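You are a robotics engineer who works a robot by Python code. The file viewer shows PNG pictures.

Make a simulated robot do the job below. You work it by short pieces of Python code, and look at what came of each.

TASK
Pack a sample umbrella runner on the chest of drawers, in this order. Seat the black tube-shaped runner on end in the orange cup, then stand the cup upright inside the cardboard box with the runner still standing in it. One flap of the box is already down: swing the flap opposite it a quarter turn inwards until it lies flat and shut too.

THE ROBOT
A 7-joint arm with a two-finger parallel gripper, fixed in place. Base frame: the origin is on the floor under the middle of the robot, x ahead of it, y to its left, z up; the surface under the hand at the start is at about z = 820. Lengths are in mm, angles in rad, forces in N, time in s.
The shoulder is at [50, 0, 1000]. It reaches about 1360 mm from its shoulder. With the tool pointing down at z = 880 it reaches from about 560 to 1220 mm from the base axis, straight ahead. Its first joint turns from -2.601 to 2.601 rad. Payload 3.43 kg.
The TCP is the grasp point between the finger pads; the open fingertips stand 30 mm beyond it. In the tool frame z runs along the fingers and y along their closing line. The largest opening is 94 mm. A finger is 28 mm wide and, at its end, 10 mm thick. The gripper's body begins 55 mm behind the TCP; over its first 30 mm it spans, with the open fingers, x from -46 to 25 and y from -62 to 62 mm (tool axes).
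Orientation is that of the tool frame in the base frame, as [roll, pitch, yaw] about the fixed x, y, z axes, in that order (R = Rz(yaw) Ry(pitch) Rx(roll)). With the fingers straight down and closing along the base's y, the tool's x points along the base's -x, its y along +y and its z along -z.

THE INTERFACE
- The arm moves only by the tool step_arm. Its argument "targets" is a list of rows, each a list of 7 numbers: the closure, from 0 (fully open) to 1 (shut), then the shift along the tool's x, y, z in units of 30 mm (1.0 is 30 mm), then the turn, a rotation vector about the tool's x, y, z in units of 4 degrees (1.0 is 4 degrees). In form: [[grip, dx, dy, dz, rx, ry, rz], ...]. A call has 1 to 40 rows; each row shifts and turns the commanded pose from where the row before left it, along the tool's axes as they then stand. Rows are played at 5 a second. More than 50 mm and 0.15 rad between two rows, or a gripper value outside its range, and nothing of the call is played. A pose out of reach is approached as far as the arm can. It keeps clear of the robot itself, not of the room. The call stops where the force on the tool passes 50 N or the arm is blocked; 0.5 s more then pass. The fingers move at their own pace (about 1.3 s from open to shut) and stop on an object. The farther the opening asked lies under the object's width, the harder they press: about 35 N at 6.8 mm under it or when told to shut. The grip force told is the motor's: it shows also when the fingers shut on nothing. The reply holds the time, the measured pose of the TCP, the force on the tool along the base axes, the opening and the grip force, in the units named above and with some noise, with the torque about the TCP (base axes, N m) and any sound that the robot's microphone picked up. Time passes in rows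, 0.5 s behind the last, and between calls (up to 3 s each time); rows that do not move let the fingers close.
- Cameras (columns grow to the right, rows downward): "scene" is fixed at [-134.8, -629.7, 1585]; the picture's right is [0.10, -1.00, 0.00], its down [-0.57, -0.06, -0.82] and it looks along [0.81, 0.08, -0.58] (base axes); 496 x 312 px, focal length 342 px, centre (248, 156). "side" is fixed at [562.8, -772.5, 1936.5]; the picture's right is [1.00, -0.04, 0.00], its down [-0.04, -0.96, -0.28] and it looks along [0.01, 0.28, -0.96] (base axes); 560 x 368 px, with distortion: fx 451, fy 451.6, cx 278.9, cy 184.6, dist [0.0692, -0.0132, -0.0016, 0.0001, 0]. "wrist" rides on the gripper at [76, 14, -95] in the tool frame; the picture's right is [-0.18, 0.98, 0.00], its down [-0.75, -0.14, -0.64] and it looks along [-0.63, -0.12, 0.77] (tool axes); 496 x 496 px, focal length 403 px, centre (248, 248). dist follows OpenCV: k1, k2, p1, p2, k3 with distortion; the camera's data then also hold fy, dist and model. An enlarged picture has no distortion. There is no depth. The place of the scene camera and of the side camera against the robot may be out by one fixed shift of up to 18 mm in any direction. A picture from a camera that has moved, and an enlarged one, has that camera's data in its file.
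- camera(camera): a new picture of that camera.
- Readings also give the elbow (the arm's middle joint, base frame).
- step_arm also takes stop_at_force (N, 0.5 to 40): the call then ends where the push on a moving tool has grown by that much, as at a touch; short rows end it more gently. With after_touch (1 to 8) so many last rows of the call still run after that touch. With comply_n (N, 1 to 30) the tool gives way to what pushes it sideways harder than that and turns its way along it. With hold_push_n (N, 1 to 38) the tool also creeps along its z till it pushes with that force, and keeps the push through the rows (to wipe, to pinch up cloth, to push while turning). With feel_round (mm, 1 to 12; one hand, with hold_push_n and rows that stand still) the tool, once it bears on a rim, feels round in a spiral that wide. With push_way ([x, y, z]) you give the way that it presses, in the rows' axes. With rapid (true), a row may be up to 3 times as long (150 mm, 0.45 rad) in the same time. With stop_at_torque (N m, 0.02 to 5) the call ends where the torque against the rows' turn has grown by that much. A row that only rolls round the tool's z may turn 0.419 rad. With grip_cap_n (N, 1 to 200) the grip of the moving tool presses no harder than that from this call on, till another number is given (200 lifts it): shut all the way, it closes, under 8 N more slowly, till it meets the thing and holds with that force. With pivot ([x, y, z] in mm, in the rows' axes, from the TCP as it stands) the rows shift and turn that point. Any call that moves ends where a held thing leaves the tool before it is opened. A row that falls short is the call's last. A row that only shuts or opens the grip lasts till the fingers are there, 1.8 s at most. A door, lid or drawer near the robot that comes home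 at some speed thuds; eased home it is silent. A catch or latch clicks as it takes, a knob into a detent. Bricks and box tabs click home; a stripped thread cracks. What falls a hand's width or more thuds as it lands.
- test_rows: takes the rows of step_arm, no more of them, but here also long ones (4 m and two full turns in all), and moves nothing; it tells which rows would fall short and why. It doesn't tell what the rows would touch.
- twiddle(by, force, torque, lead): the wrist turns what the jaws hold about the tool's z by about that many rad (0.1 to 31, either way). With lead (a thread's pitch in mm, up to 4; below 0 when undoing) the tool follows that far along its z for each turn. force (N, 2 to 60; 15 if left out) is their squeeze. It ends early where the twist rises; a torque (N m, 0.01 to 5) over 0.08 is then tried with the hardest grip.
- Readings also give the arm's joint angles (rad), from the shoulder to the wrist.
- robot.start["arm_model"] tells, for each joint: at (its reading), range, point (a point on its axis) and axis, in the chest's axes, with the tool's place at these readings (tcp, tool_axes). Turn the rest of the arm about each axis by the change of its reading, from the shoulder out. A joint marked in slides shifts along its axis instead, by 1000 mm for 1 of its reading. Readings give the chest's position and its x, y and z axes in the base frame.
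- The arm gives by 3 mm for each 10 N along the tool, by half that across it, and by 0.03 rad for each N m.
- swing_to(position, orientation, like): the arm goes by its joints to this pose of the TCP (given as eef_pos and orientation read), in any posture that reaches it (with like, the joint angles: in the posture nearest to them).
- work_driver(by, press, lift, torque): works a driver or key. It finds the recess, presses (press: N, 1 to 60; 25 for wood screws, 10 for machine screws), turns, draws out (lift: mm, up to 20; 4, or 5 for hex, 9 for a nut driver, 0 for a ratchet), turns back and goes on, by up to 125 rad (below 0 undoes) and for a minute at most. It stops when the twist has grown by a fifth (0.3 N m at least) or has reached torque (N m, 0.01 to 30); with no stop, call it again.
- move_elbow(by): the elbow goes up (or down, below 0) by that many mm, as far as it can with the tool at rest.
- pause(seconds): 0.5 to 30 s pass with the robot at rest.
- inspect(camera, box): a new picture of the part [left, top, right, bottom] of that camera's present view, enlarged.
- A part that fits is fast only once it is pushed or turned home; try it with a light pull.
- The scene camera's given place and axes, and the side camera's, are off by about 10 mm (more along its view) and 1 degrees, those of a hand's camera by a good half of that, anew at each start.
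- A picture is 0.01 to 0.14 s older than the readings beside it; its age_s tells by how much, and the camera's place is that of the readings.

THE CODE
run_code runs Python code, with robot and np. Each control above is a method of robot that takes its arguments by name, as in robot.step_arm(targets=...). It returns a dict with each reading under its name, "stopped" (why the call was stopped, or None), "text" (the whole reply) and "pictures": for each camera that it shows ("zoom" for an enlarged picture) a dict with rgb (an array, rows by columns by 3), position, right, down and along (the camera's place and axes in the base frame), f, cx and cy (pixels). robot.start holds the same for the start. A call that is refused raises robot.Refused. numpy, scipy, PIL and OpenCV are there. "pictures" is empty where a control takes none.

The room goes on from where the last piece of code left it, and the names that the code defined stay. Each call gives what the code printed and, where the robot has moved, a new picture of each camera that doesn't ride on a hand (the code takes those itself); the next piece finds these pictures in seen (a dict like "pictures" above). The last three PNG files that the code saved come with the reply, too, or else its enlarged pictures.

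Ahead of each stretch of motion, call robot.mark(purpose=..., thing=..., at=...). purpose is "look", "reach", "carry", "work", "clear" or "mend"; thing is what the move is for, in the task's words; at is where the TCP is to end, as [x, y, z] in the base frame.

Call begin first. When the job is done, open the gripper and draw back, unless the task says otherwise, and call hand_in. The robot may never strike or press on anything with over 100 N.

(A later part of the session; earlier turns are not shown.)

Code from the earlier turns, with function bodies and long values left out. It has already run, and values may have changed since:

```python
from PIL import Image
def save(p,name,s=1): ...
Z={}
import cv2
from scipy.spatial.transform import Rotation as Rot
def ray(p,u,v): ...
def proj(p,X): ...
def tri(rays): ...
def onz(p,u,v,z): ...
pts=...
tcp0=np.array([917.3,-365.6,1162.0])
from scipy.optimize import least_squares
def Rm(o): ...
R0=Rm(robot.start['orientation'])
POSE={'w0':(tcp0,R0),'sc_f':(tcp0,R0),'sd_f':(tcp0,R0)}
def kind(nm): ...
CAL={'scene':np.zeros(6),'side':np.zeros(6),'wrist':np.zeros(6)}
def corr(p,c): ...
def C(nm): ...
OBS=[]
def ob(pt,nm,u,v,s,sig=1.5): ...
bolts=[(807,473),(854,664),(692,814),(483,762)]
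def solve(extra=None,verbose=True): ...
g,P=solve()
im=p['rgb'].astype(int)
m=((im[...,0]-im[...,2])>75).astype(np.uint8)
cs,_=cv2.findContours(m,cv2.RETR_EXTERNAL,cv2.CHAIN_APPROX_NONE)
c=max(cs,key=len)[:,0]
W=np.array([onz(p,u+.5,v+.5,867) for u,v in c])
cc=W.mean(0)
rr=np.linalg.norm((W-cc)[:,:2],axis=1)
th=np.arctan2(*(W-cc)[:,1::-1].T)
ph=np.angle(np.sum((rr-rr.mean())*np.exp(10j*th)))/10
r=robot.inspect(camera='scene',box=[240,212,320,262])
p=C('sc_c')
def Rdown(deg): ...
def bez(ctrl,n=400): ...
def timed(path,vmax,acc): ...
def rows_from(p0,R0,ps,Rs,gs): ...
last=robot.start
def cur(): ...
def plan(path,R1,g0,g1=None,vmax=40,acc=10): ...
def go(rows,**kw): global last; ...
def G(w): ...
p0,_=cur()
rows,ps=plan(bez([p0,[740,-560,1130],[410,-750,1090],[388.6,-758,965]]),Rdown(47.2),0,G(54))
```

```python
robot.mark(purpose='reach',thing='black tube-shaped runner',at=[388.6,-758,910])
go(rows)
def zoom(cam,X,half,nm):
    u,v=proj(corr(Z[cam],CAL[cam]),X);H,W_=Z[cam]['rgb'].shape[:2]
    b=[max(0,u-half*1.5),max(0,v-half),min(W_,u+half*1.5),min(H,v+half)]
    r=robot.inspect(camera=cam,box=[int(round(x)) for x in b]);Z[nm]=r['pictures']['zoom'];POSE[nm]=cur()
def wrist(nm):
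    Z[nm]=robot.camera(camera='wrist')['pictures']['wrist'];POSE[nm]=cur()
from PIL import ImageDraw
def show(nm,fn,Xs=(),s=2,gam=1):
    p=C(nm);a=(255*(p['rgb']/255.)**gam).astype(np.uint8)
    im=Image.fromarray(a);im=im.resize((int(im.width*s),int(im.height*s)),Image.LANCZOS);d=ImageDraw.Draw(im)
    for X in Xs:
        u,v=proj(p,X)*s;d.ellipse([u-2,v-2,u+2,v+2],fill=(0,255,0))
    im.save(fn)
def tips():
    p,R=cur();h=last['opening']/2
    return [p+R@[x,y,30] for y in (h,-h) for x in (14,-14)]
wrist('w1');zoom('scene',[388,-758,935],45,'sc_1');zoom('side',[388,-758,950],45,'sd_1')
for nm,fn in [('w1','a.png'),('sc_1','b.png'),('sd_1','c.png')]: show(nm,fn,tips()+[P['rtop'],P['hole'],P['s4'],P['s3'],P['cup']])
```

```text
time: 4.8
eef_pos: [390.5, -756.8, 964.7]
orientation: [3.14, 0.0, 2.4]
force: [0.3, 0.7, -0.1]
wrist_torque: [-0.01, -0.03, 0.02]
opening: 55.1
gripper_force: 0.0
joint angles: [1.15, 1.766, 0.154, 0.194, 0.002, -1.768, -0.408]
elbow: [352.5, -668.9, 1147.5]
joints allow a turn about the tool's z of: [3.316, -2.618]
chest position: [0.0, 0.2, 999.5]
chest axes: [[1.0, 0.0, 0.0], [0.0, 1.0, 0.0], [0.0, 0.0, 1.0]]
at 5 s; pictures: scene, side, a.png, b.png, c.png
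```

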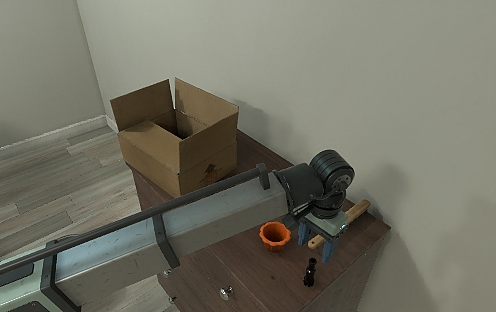

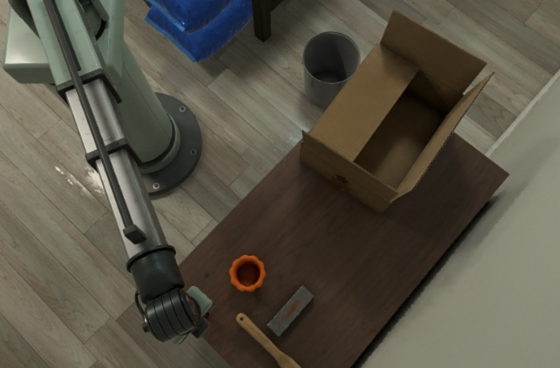

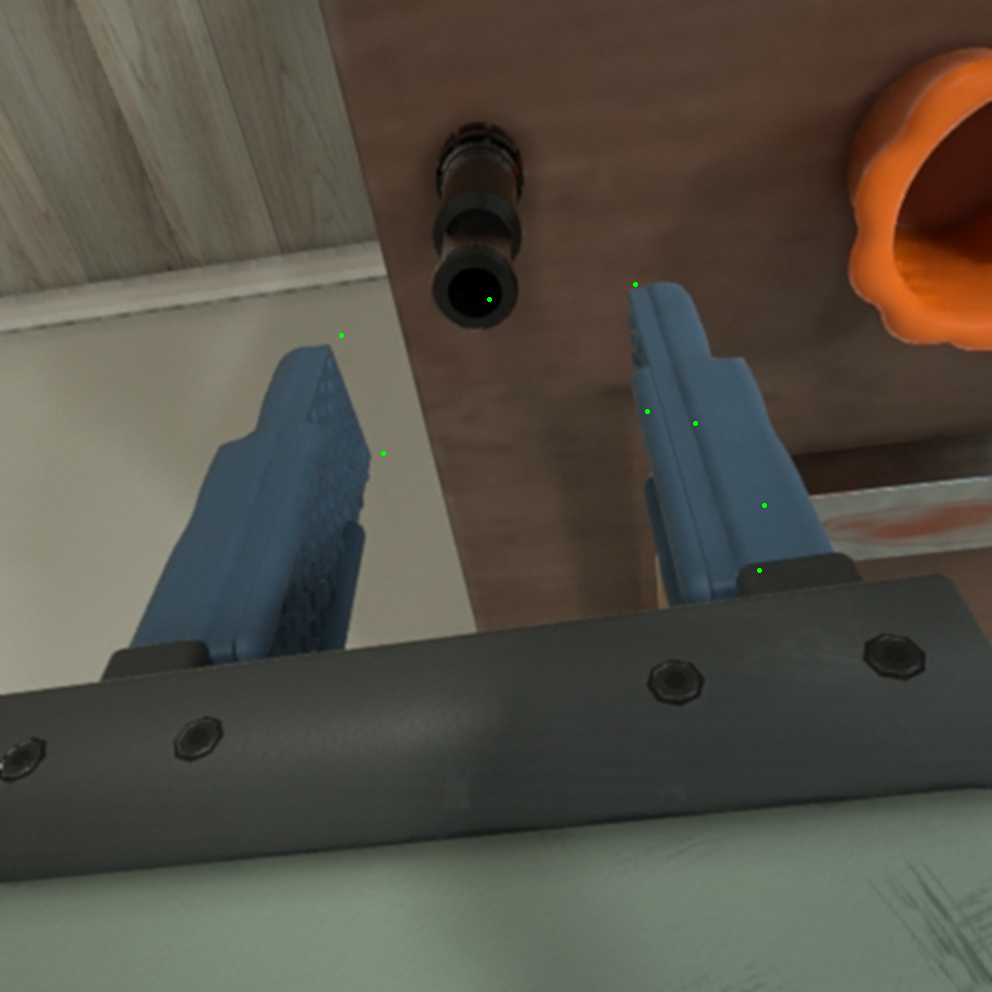

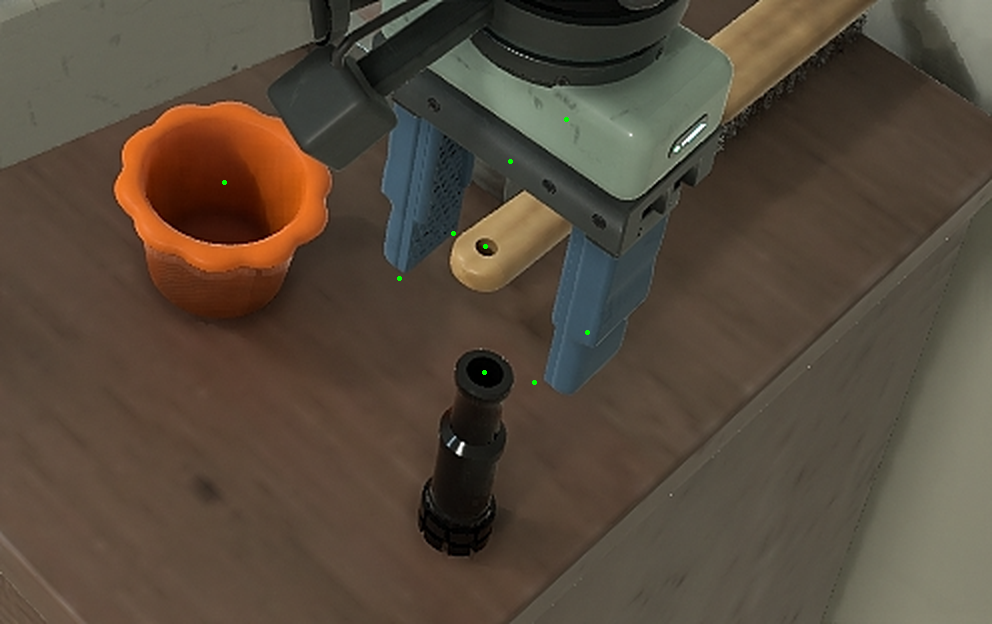

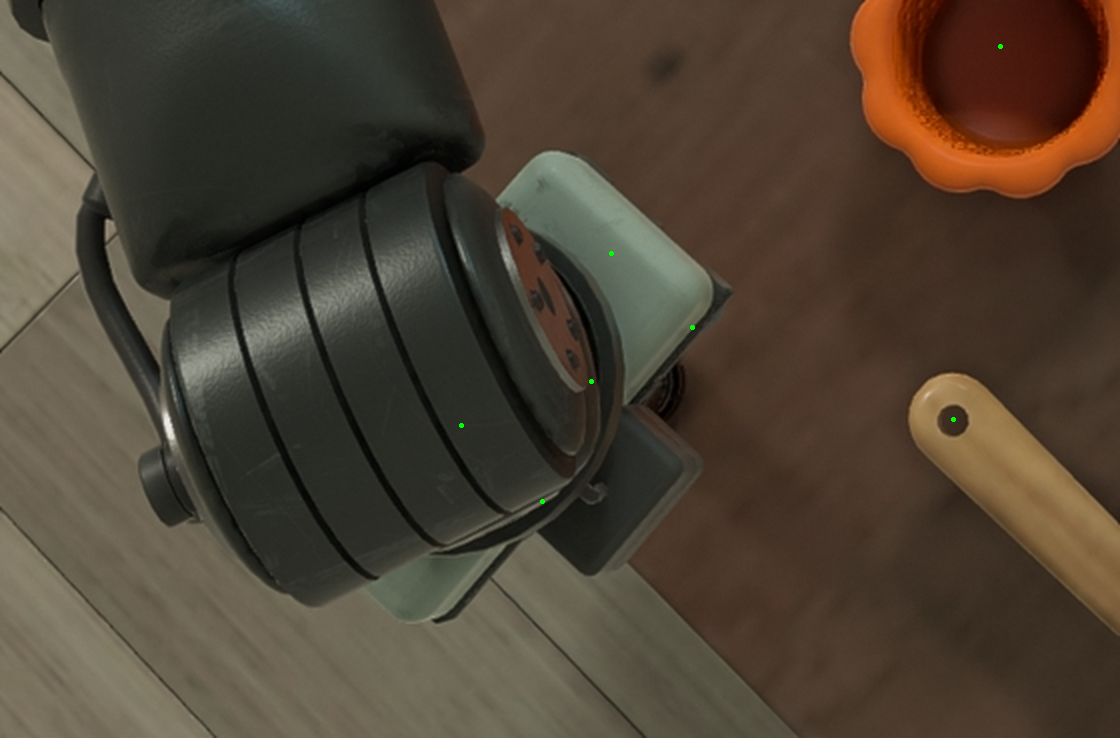

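```python
rs=[robot.camera(camera='wrist') for _ in range(4)]
for r in rs: print(r['time'],r['eef_pos'],r['orientation'],r['opening'],r['pictures']['wrist']['position'])
print(Z['w1']['position'])
pm=np.mean([r['eef_pos'] for r in rs],0);last=rs[-1]
POSE['w1']=POSE['sc_1']=(pm,cur()[1])
ob('rtop','w1',475,291,2,2)
for k,a in [('T2',(433,104)),('T3',(549,187)),('T4',(599,221))]: ob(k,'sc_1',*a,2,1.5)
g,P=solve()
print('tool coords of runner top',cur()[1].T@(P['rtop']-pm))
for nm,fn in [('w1','a.png'),('sc_1','b.png')]: show(nm,fn,tips()+[P['rtop'],P['hole'],P['s4'],P['s3'],P['cup'],np.r_[P['rtop'][:2],g[7]]])
zoom('side',[830,-330,960],105,'sd_box2');show('sd_box2','c.png',s=2.5)
```

```text
Traceback (most recent call last):
  File "code9", line 3, in <module>
    for r in rs: print(r['time'],r['eef_pos'],r['orientation'],r['opening'],r['pictures']['wrist']['position'])
                       ~^^^^^^^^
KeyError: 'time'
at 5 s; pictures: none, as the robot has not moved
```

```python
print(rs[0].keys(),rs[0]['text'])
for r in rs: print(r['pictures']['wrist']['position'])
def pose_from_cam(p):
    w=Z['w0'];B0=np.array([w['right'],w['down'],w['along']]).T;B=np.array([p['right'],p['down'],p['along']]).T
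    D=Rot.from_matrix(B@B0.T).as_matrix();return p['position']+D@(tcp0-w['position']),D@R0
pm,Rmm=pose_from_cam(Z['w1']);print(pm,Rot.from_matrix(Rmm).as_euler('xyz').round(4).tolist())
POSE['w1']=POSE['sc_1']=(pm,Rmm)
ob('rtop','w1',475,291,2,2)
for k,a in [('T2',(433,104)),('T3',(549,187)),('T4',(599,221))]: ob(k,'sc_1',*a,2,1.5)
g,P=solve()
print('tool coords of runner top',Rmm.T@(P['rtop']-pm))
for nm,fn in [('w1','a.png'),('sc_1','b.png')]: show(nm,fn,tips()+[P['rtop'],P['hole'],P['s4'],P['s3'],P['cup'],np.r_[P['rtop'][:2],g[7]]])
zoom('side',[830,-330,960],105,'sd_box2');show('sd_box2','c.png',s=2.5)
```

```text
dict_keys(['stopped', 'text', 'taken', 'pictures']) taken
[ 342.9 -697.4 1059. ]
[ 342.9 -697.4 1059. ]
[ 342.9 -697.4 1059. ]
[ 342.9 -697.4 1059. ]
[ 389.86 -759.17  964.15] [-3.1407, -0.0005, 2.3995]
cost 15.324367731730732 80
scene [ 3.02  8.27 20.86] [-1.02  1.85  0.07]
side [-3.32 -0.97 20.73] [-0.44  0.04  0.16]
wrist [  2.5    2.04 -13.28] [-0.05 -0.38  0.33]
[ 25.05  39.34  21.66 -64.06  14.05  47.54  30.15 817.3  214.85]
Abot [ 628.26 -387.14  817.37]
Aflap [ 622.4  -403.27 1052.4 ]
Atop [ 627.97 -387.32  934.05]
Bbot [ 823.35 -536.63  816.98]
Bflap [ 805.73 -544.   1051.01]
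Btop [ 821.66 -535.22  933.22]
Ctop [1015.95 -279.75  933.3 ]
Dtop [ 827.88 -133.16  934.51]
Lfar [1030.92 -290.8  1055.01]
Lnear [ 831.3  -541.15 1055.64]
Mfar [ 919.84 -209.02  935.39]
cup [ 491.3  -672.6   866.93]
hole [ 475.74 -771.19  858.79]
knot [ 390.75 -670.08  817.89]
rtop [ 384.76 -757.93  903.09]
s1 [ 615.93 -703.81  843.79]
s2 [ 641.47 -728.22  844.4 ]
s3 [ 557.67 -812.62  843.32]
s4 [ 532.55 -787.87  843.9 ]
tc [1152.23 -446.48  816.78]
tool coords of runner top [ 4.57 -2.47 61.07]
at 5 s; pictures: a.png, b.png, c.png
```

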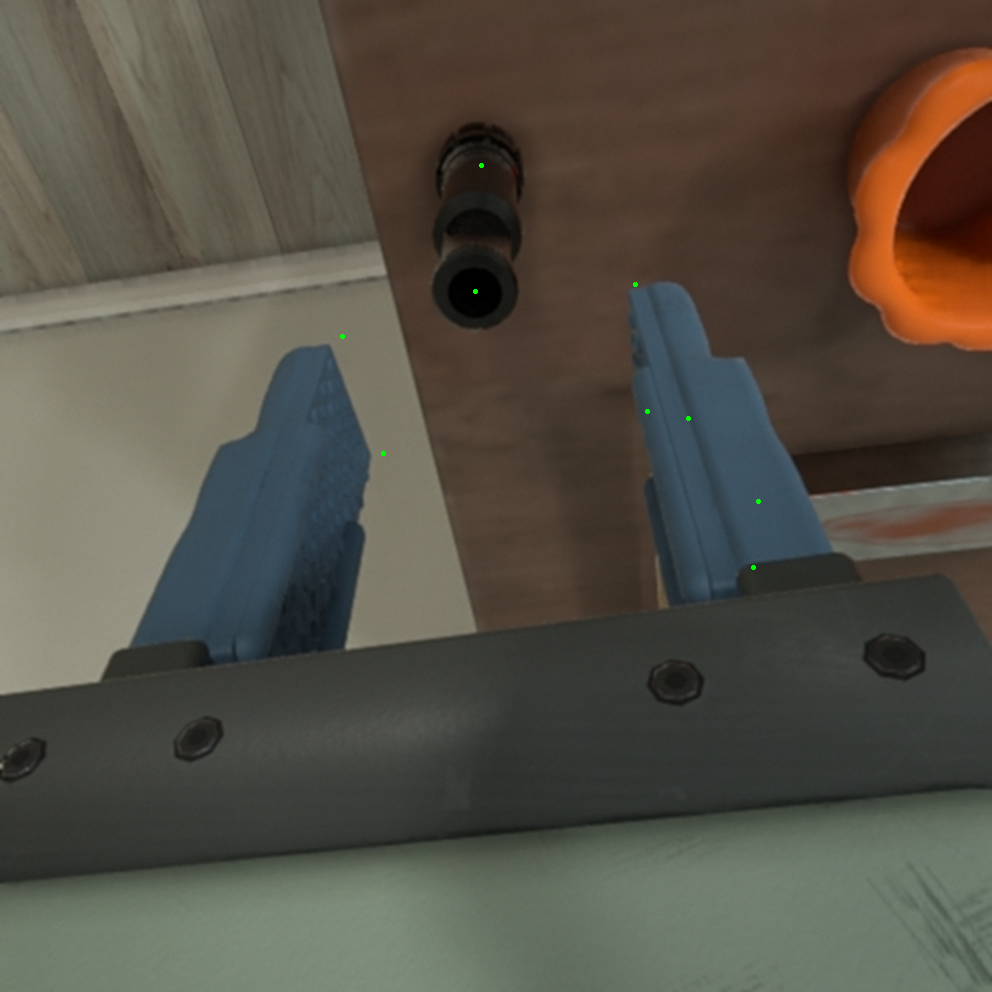

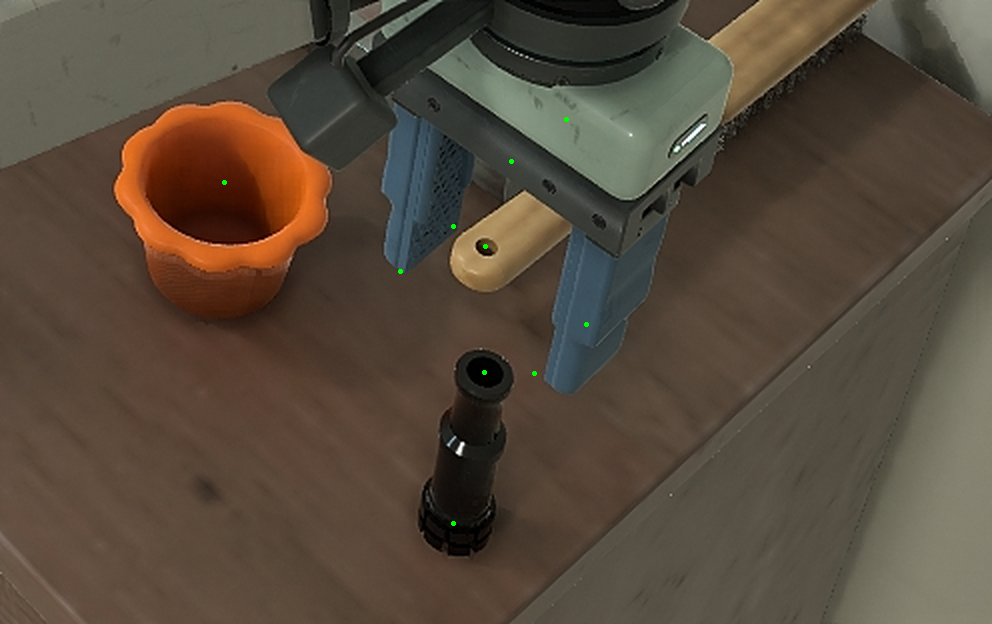

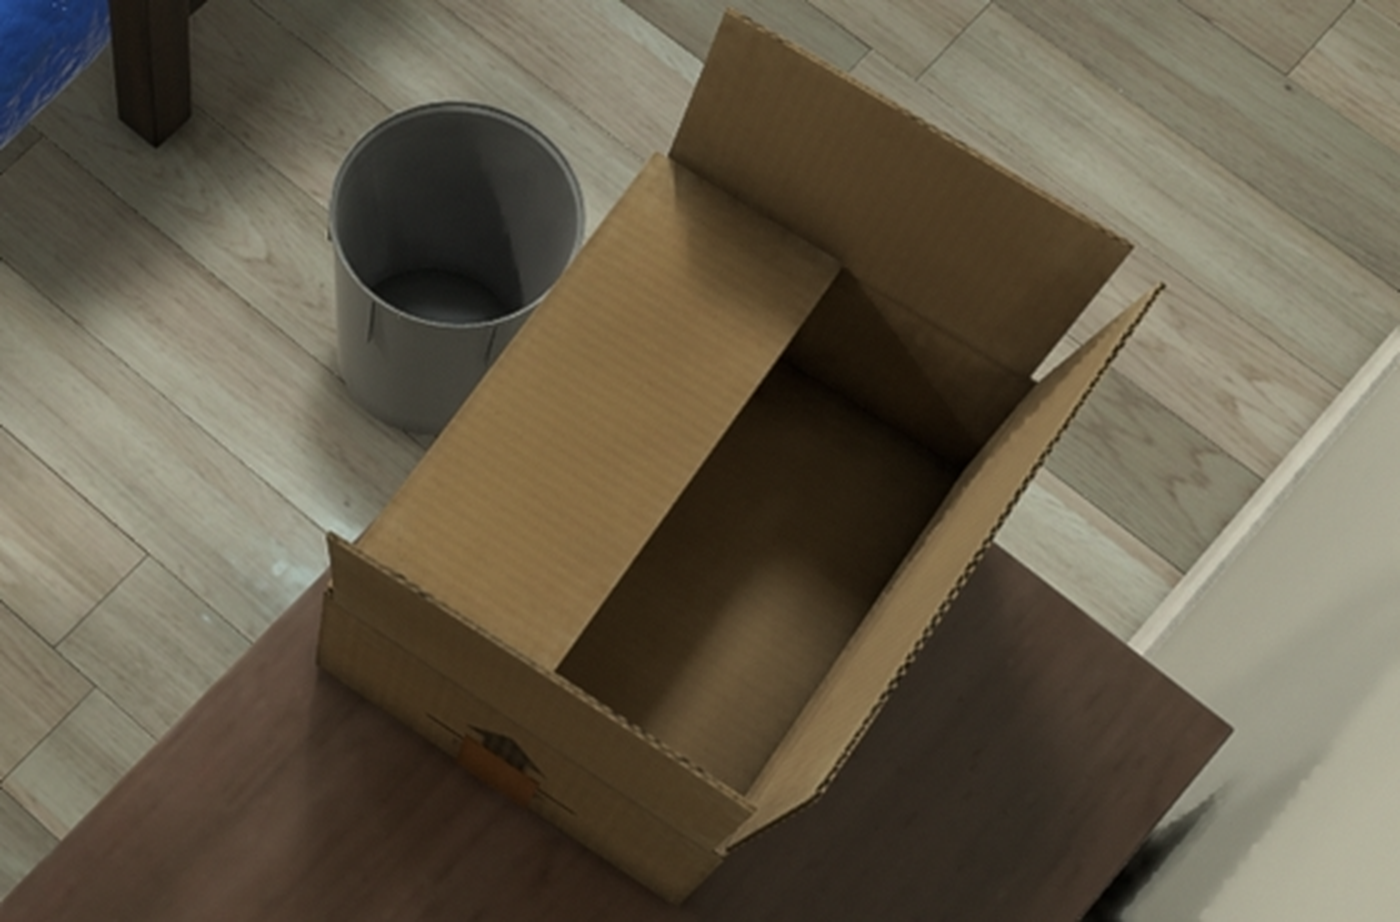

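```python
def settle():
    global last
    p,R=pose_from_cam(robot.camera(camera='wrist')['pictures']['wrist'])
    last=dict(last);last['eef_pos']=p;last['orientation']=Rot.from_matrix(R).as_euler('xyz');return p,R
p0,_=settle()
T=np.array([384.8,-757.9,910.5])
robot.mark(purpose='reach',thing='black tube-shaped runner',at=T.tolist())
rows,ps=plan(bez([p0,T+[0,0,35],T]),Rdown(47.3),G(54),G(42),vmax=20,acc=8)
go(rows);print(settle()[0])
wrist('w2');zoom('scene',[388,-758,890],35,'sc_2')
for nm,fn in [('w2','a.png'),('sc_2','b.png')]: show(nm,fn,tips()+[P['rtop']])
print('tool coords of runner top',cur()[1].T@(P['rtop']-cur()[0]))
```

```text
time: 6.1
eef_pos: [385.3, -757.2, 910.7]
orientation: [3.141, 0.0, 2.393]
force: [0.4, -0.4, -0.5]
wrist_torque: [0.02, 0.03, -0.04]
opening: 43.0
gripper_force: 0.1
joint angles: [1.154, 1.703, 0.148, 0.187, 0.002, -1.705, -0.407]
elbow: [346.2, -669.8, 1098.4]
joints allow a turn about the tool's z of: [3.316, -2.618]
chest position: [0.0, 0.2, 999.5]
chest axes: [[1.0, 0.0, 0.0], [0.0, 1.0, 0.0], [0.0, 0.0, 1.0]]
[ 385.73 -757.6   909.57]
tool coords of runner top [ 0.5  -0.9   6.48]
at 6 s; pictures: scene, side, a.png, b.png
```

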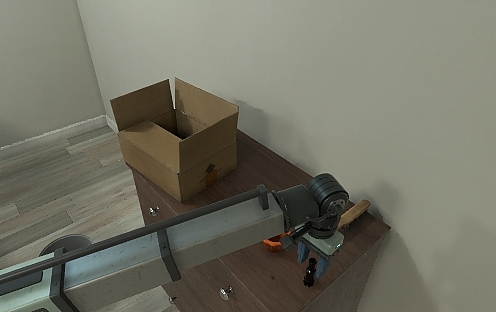

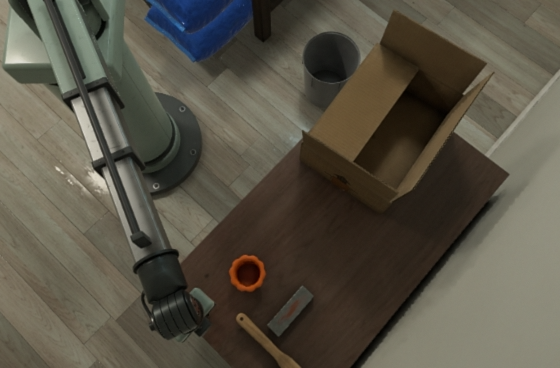

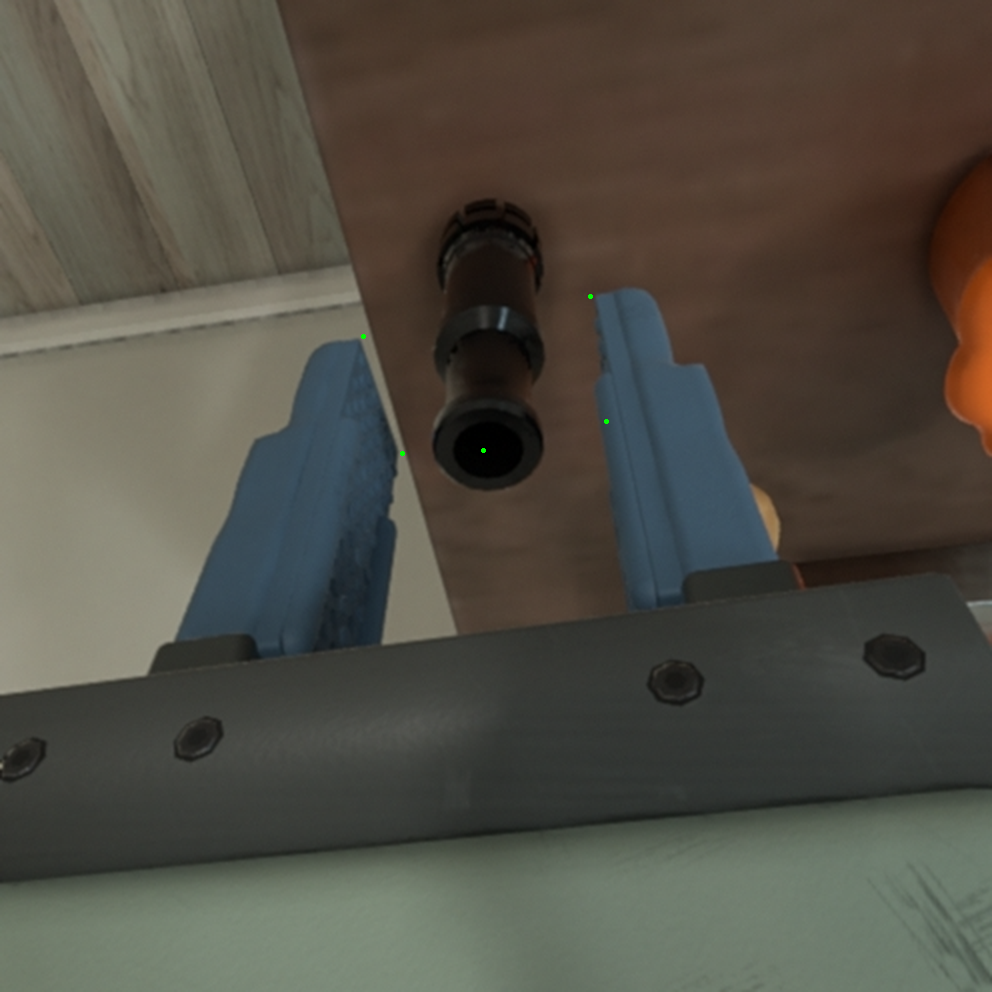

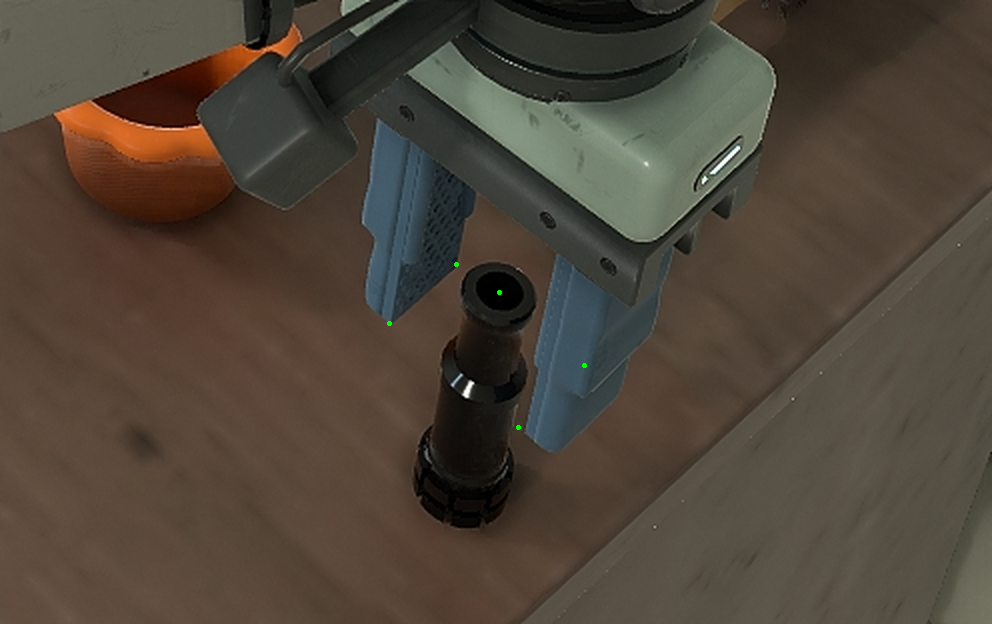

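```python
go([[1,0,0,0,0,0,0]],grip_cap_n=15);print(settle()[0])
wrist('w3');zoom('scene',[388,-758,890],35,'sc_3')
for nm,fn in [('w3','a.png'),('sc_3','b.png')]: show(nm,fn,tips()+[P['rtop']])
```

```text
time: 8.3
eef_pos: [385.1, -757.2, 910.7]
orientation: [3.141, 0.002, 2.393]
force: [-0.4, 0.0, 0.1]
mean force: [-0.05, -0.1, 0.08]
wrist_torque: [-0.02, 0.02, 0.01]
opening: 17.6
gripper_force: 12.9
joint angles: [1.155, 1.703, 0.148, 0.187, 0.0, -1.705, -0.407]
elbow: [346.2, -669.8, 1098.4]
joints allow a turn about the tool's z of: [3.316, -2.618]
chest position: [0.0, 0.2, 999.5]
chest axes: [[1.0, 0.0, 0.0], [0.0, 1.0, 0.0], [0.0, 0.0, 1.0]]
[ 385.53 -757.63  909.69]
at 8 s; pictures: scene, side, a.png, b.png
```

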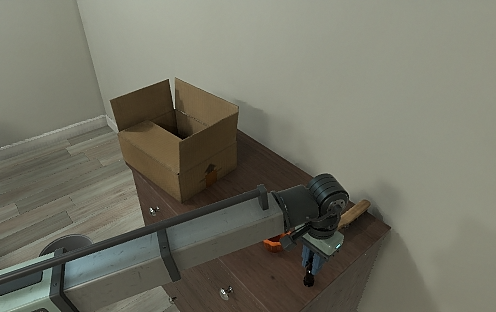

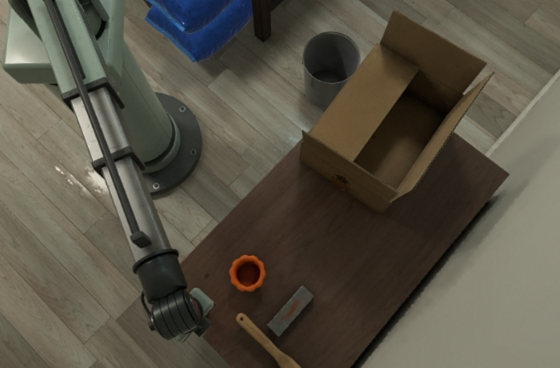

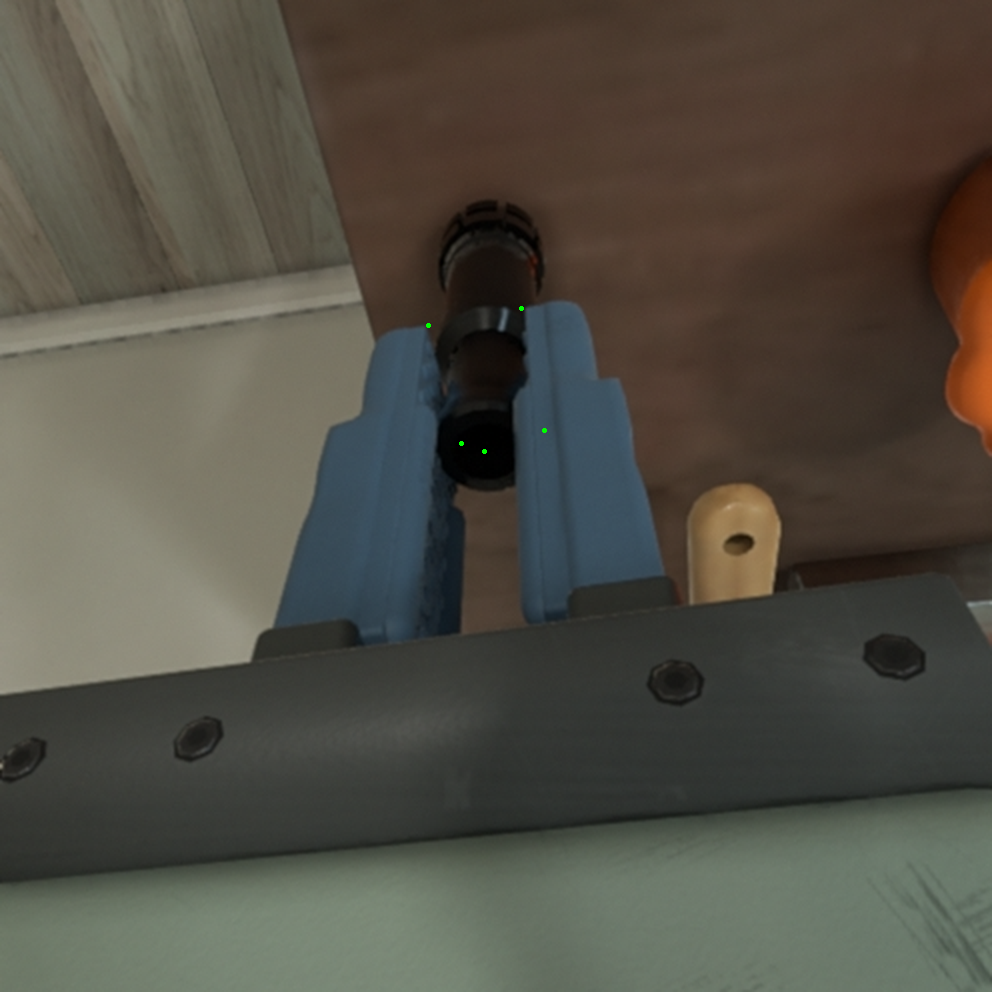

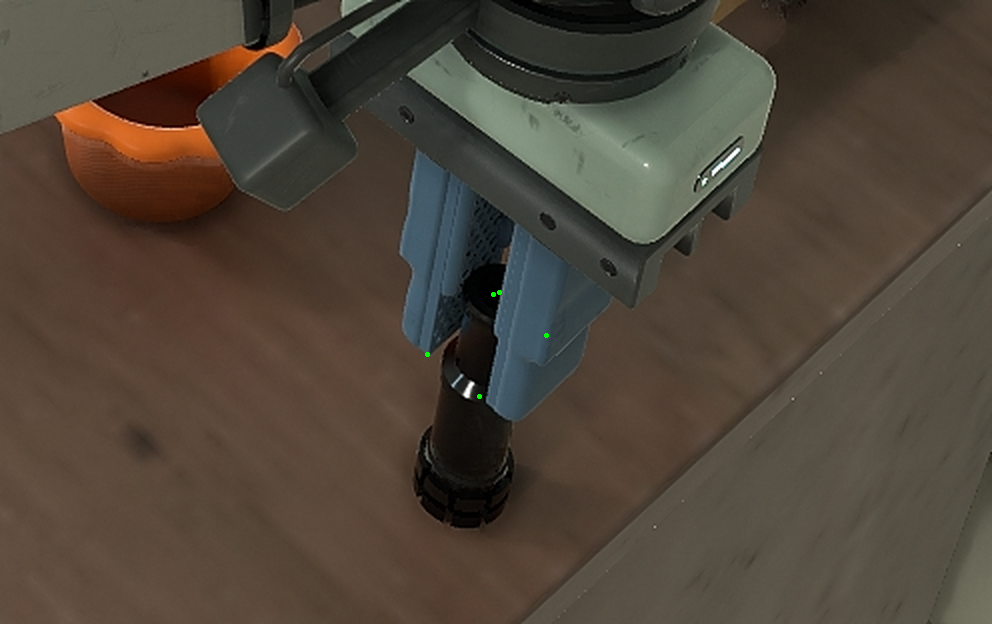

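```python
ob('rtop','w2',488,450,2,2);ob('hole','w3',738,543,2,2)
for k,a in [('T2',(406,113)),('T3',(547,220)),('T4',(608,266))]: ob(k,'sc_2',*a,2,1.5)
g,P=solve(verbose=False);print(P['rtop'],P['cup'],g)
p0,_=settle();zg=p0[2]
T=np.r_[P['cup'][:2],zg+68]
robot.mark(purpose='carry',thing='black tube-shaped runner',at=[float(T[0]),float(T[1]),float(zg+3)])
rows,ps=plan(bez([p0,p0+[0,0,95],T+[-25,-20,45],T]),Rdown(47.3),1,vmax=28,acc=7)
print(ps)
go(rows);print(settle()[0])
wrist('w4');zoom('scene',[491,-672,900],40,'sc_4');zoom('side',[491,-672,900],40,'sd_4')
for nm,fn in [('w4','a.png'),('sc_4','b.png')]: show(nm,fn,tips()+[P['cup'],cur()[0]-[0,0,zg-g[7]]]+[P['cup']+[41.7*np.cos(a),41.7*np.sin(a),0] for a in np.radians(-6.8+36*np.arange(10))])
```

```text
[ 385.37 -757.4   902.78] [ 491.81 -671.78  866.46] [ 24.63  39.37  21.66 -63.66  14.03  47.53  30.2  817.32 213.61]
[[ 385.58 -757.59  913.82]
 [ 386.26 -757.04  924.82]
 [ 389.21 -754.64  942.32]
 [ 397.5  -747.93  964.65]
 [ 412.24 -736.    984.51]
 [ 431.24 -720.63  997.04]
 [ 452.36 -703.56 1001.19]
 [ 471.31 -688.26  996.94]
 [ 483.57 -678.39  988.51]
 [ 489.82 -673.37  980.95]
 [ 491.81 -671.78  977.69]]
time: 10.8
eef_pos: [491.4, -671.1, 979.6]
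orientation: [3.141, 0.002, 2.393]
force: [0.5, -0.3, 0.3]
wrist_torque: [0.01, 0.03, 0.01]
opening: 17.5
gripper_force: 13.0
joint angles: [0.99, 1.791, 0.143, 0.18, 0.0, -1.792, -0.241]
elbow: [437.2, -588.8, 1157.7]
joints allow a turn about the tool's z of: [3.142, -2.618]
chest position: [0.0, 0.2, 999.5]
chest axes: [[1.0, 0.0, 0.0], [0.0, 1.0, 0.0], [0.0, 0.0, 1.0]]
[ 490.99 -672.51  979.49]
at 11 s; pictures: scene, side, a.png, b.png
```

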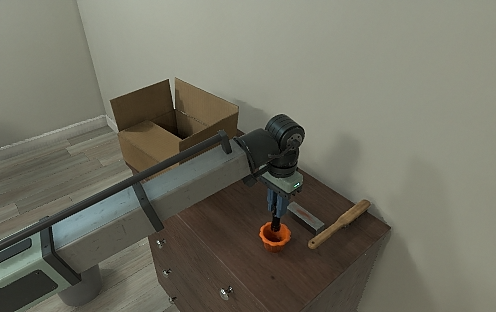

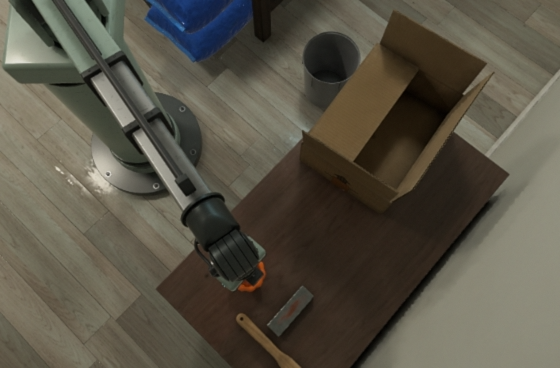

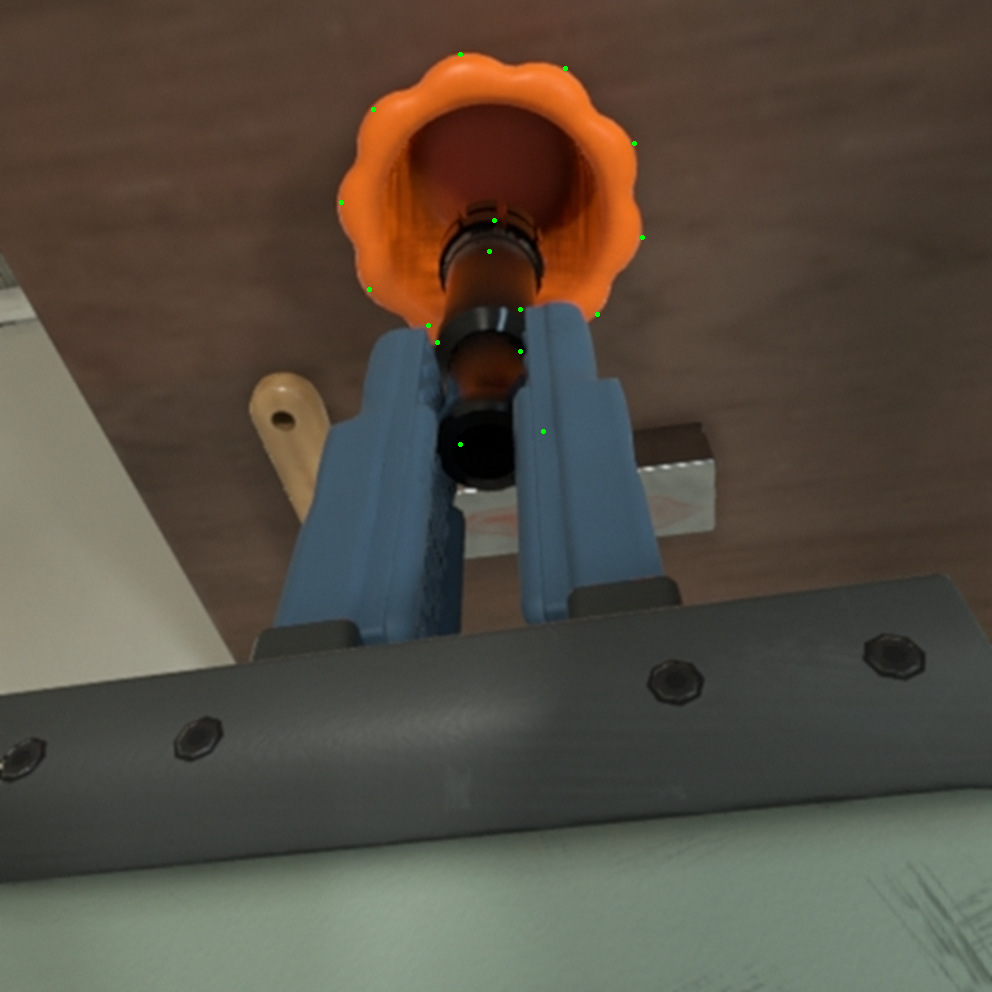

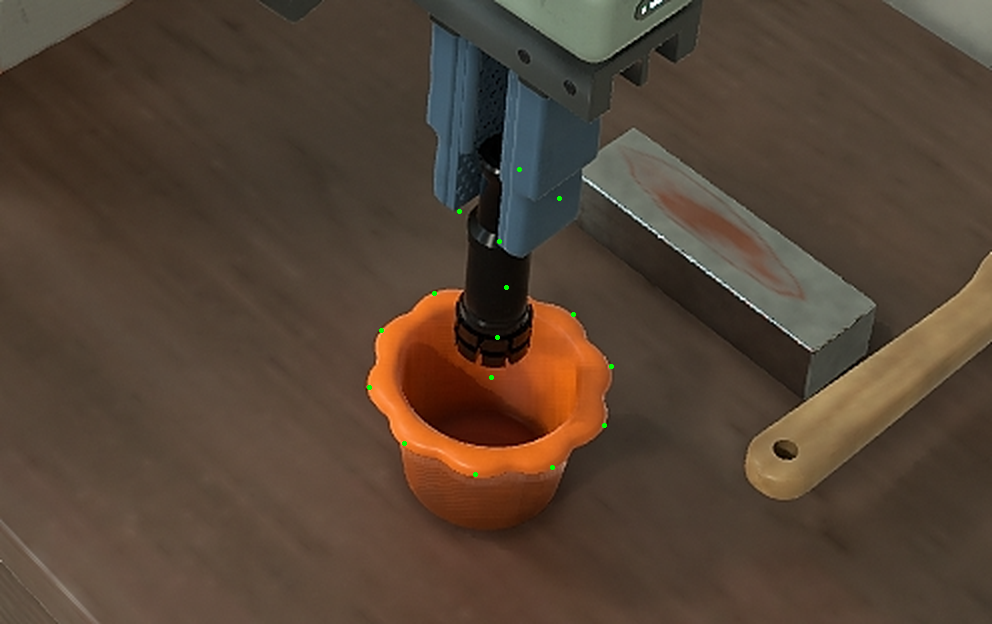

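```python
p0,_=settle()
T=np.array([491.5,-672.1,zg+12])
rows,ps=plan(bez([p0,T]),Rdown(47.3),1,vmax=20,acc=7)
go(rows);print(settle()[0])
go([[1,0,0,1.5/30,0,0,0]]*9,stop_at_force=2.0);print(settle()[0],zg)
wrist('w5');zoom('scene',[491,-672,870],35,'sc_5')
for nm,fn in [('w5','a.png'),('sc_5','b.png')]: show(nm,fn,[P['cup']+[41.7*np.cos(a),41.7*np.sin(a),0] for a in np.radians(-6.8+36*np.arange(10))])
```

```text
time: 12.4
eef_pos: [491.4, -669.7, 921.5]
orientation: [3.14, -0.001, 2.402]
force: [-0.1, 0.1, -0.1]
wrist_torque: [-0.03, -0.01, -0.02]
opening: 17.5
gripper_force: 13.2
joint angles: [0.99, 1.721, 0.138, 0.175, 0.002, -1.723, -0.25]
elbow: [435.5, -587.6, 1106.3]
joints allow a turn about the tool's z of: [3.142, -2.618]
chest position: [0.0, 0.2, 999.5]
chest axes: [[1.0, 0.0, 0.0], [0.0, 1.0, 0.0], [0.0, 0.0, 1.0]]
[ 491.44 -670.48  922.35]
time: 14.2
eef_pos: [491.1, -670.6, 915.6]
orientation: [3.14, -0.002, 2.402]
force: [0.1, 1.0, 0.6]
wrist_torque: [0.03, -0.04, -0.02]
opening: 17.5
gripper_force: 13.1
joint angles: [0.99, 1.714, 0.138, 0.175, 0.002, -1.714, -0.25]
elbow: [435.5, -588.9, 1103.2]
joints allow a turn about the tool's z of: [3.142, -2.618]
chest position: [0.0, 0.2, 999.5]
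chest axes: [[1.0, 0.0, 0.0], [0.0, 1.0, 0.0], [0.0, 0.0, 1.0]]
stopped in row 7: the force on the tool changed by as much as was asked; the commanded pose now lies on the row's line, as far along as the tool got
[ 491.3  -672.05  914.93] 909.6866676173473
at 14 s; pictures: scene, side, a.png, b.png
```

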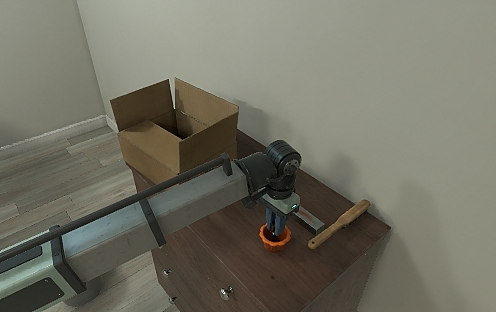

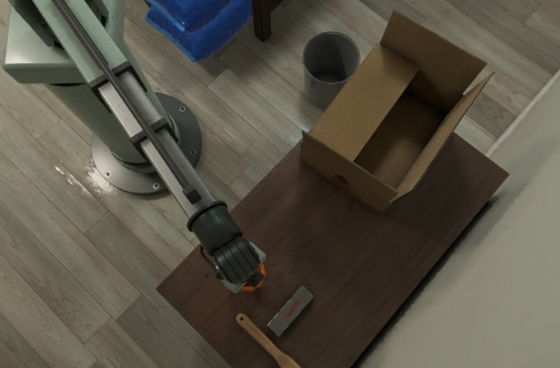

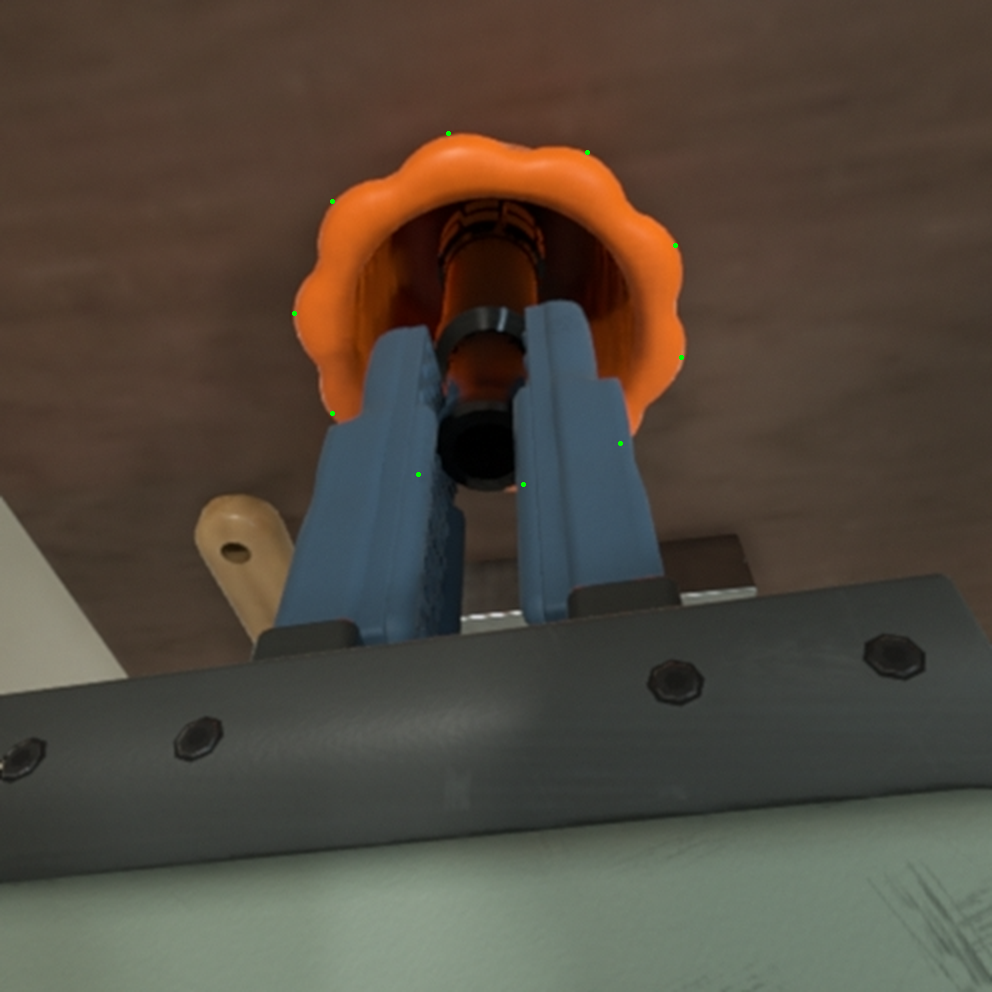

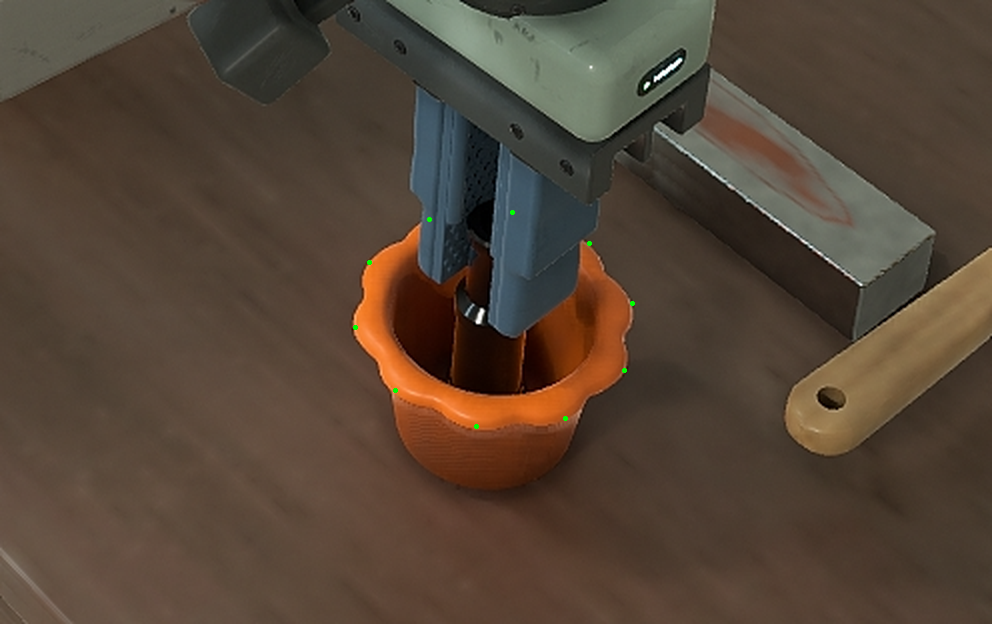

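```python
robot.mark(purpose='clear',thing='black tube-shaped runner',at=cur()[0].tolist())
go([[0,0,0,0,0,0,0]]);print(settle()[0])
wrist('w6');zoom('scene',[491,-672,870],35,'sc_6')
for nm,fn in [('w6','a.png'),('sc_6','b.png')]: show(nm,fn,tips()+[np.r_[P['cup'][:2],908]]+[P['cup']+[41.7*np.cos(a),41.7*np.sin(a),0] for a in np.radians(-6.8+36*np.arange(10))])
```

```text
time: 15.8
eef_pos: [491.1, -670.6, 915.6]
orientation: [3.14, -0.002, 2.402]
force: [0.2, 0.4, -0.9]
mean force: [-0.02, -0.02, -0.08]
wrist_torque: [-0.01, -0.03, 0.0]
opening: 93.7
gripper_force: 0.0
joint angles: [0.99, 1.712, 0.138, 0.175, 0.002, -1.714, -0.25]
elbow: [435.5, -588.9, 1103.2]
joints allow a turn about the tool's z of: [3.142, -2.618]
chest position: [0.0, 0.2, 999.5]
chest axes: [[1.0, 0.0, 0.0], [0.0, 1.0, 0.0], [0.0, 0.0, 1.0]]
[ 491.29 -672.06  914.93]
at 16 s; pictures: scene, side, a.png, b.png
```

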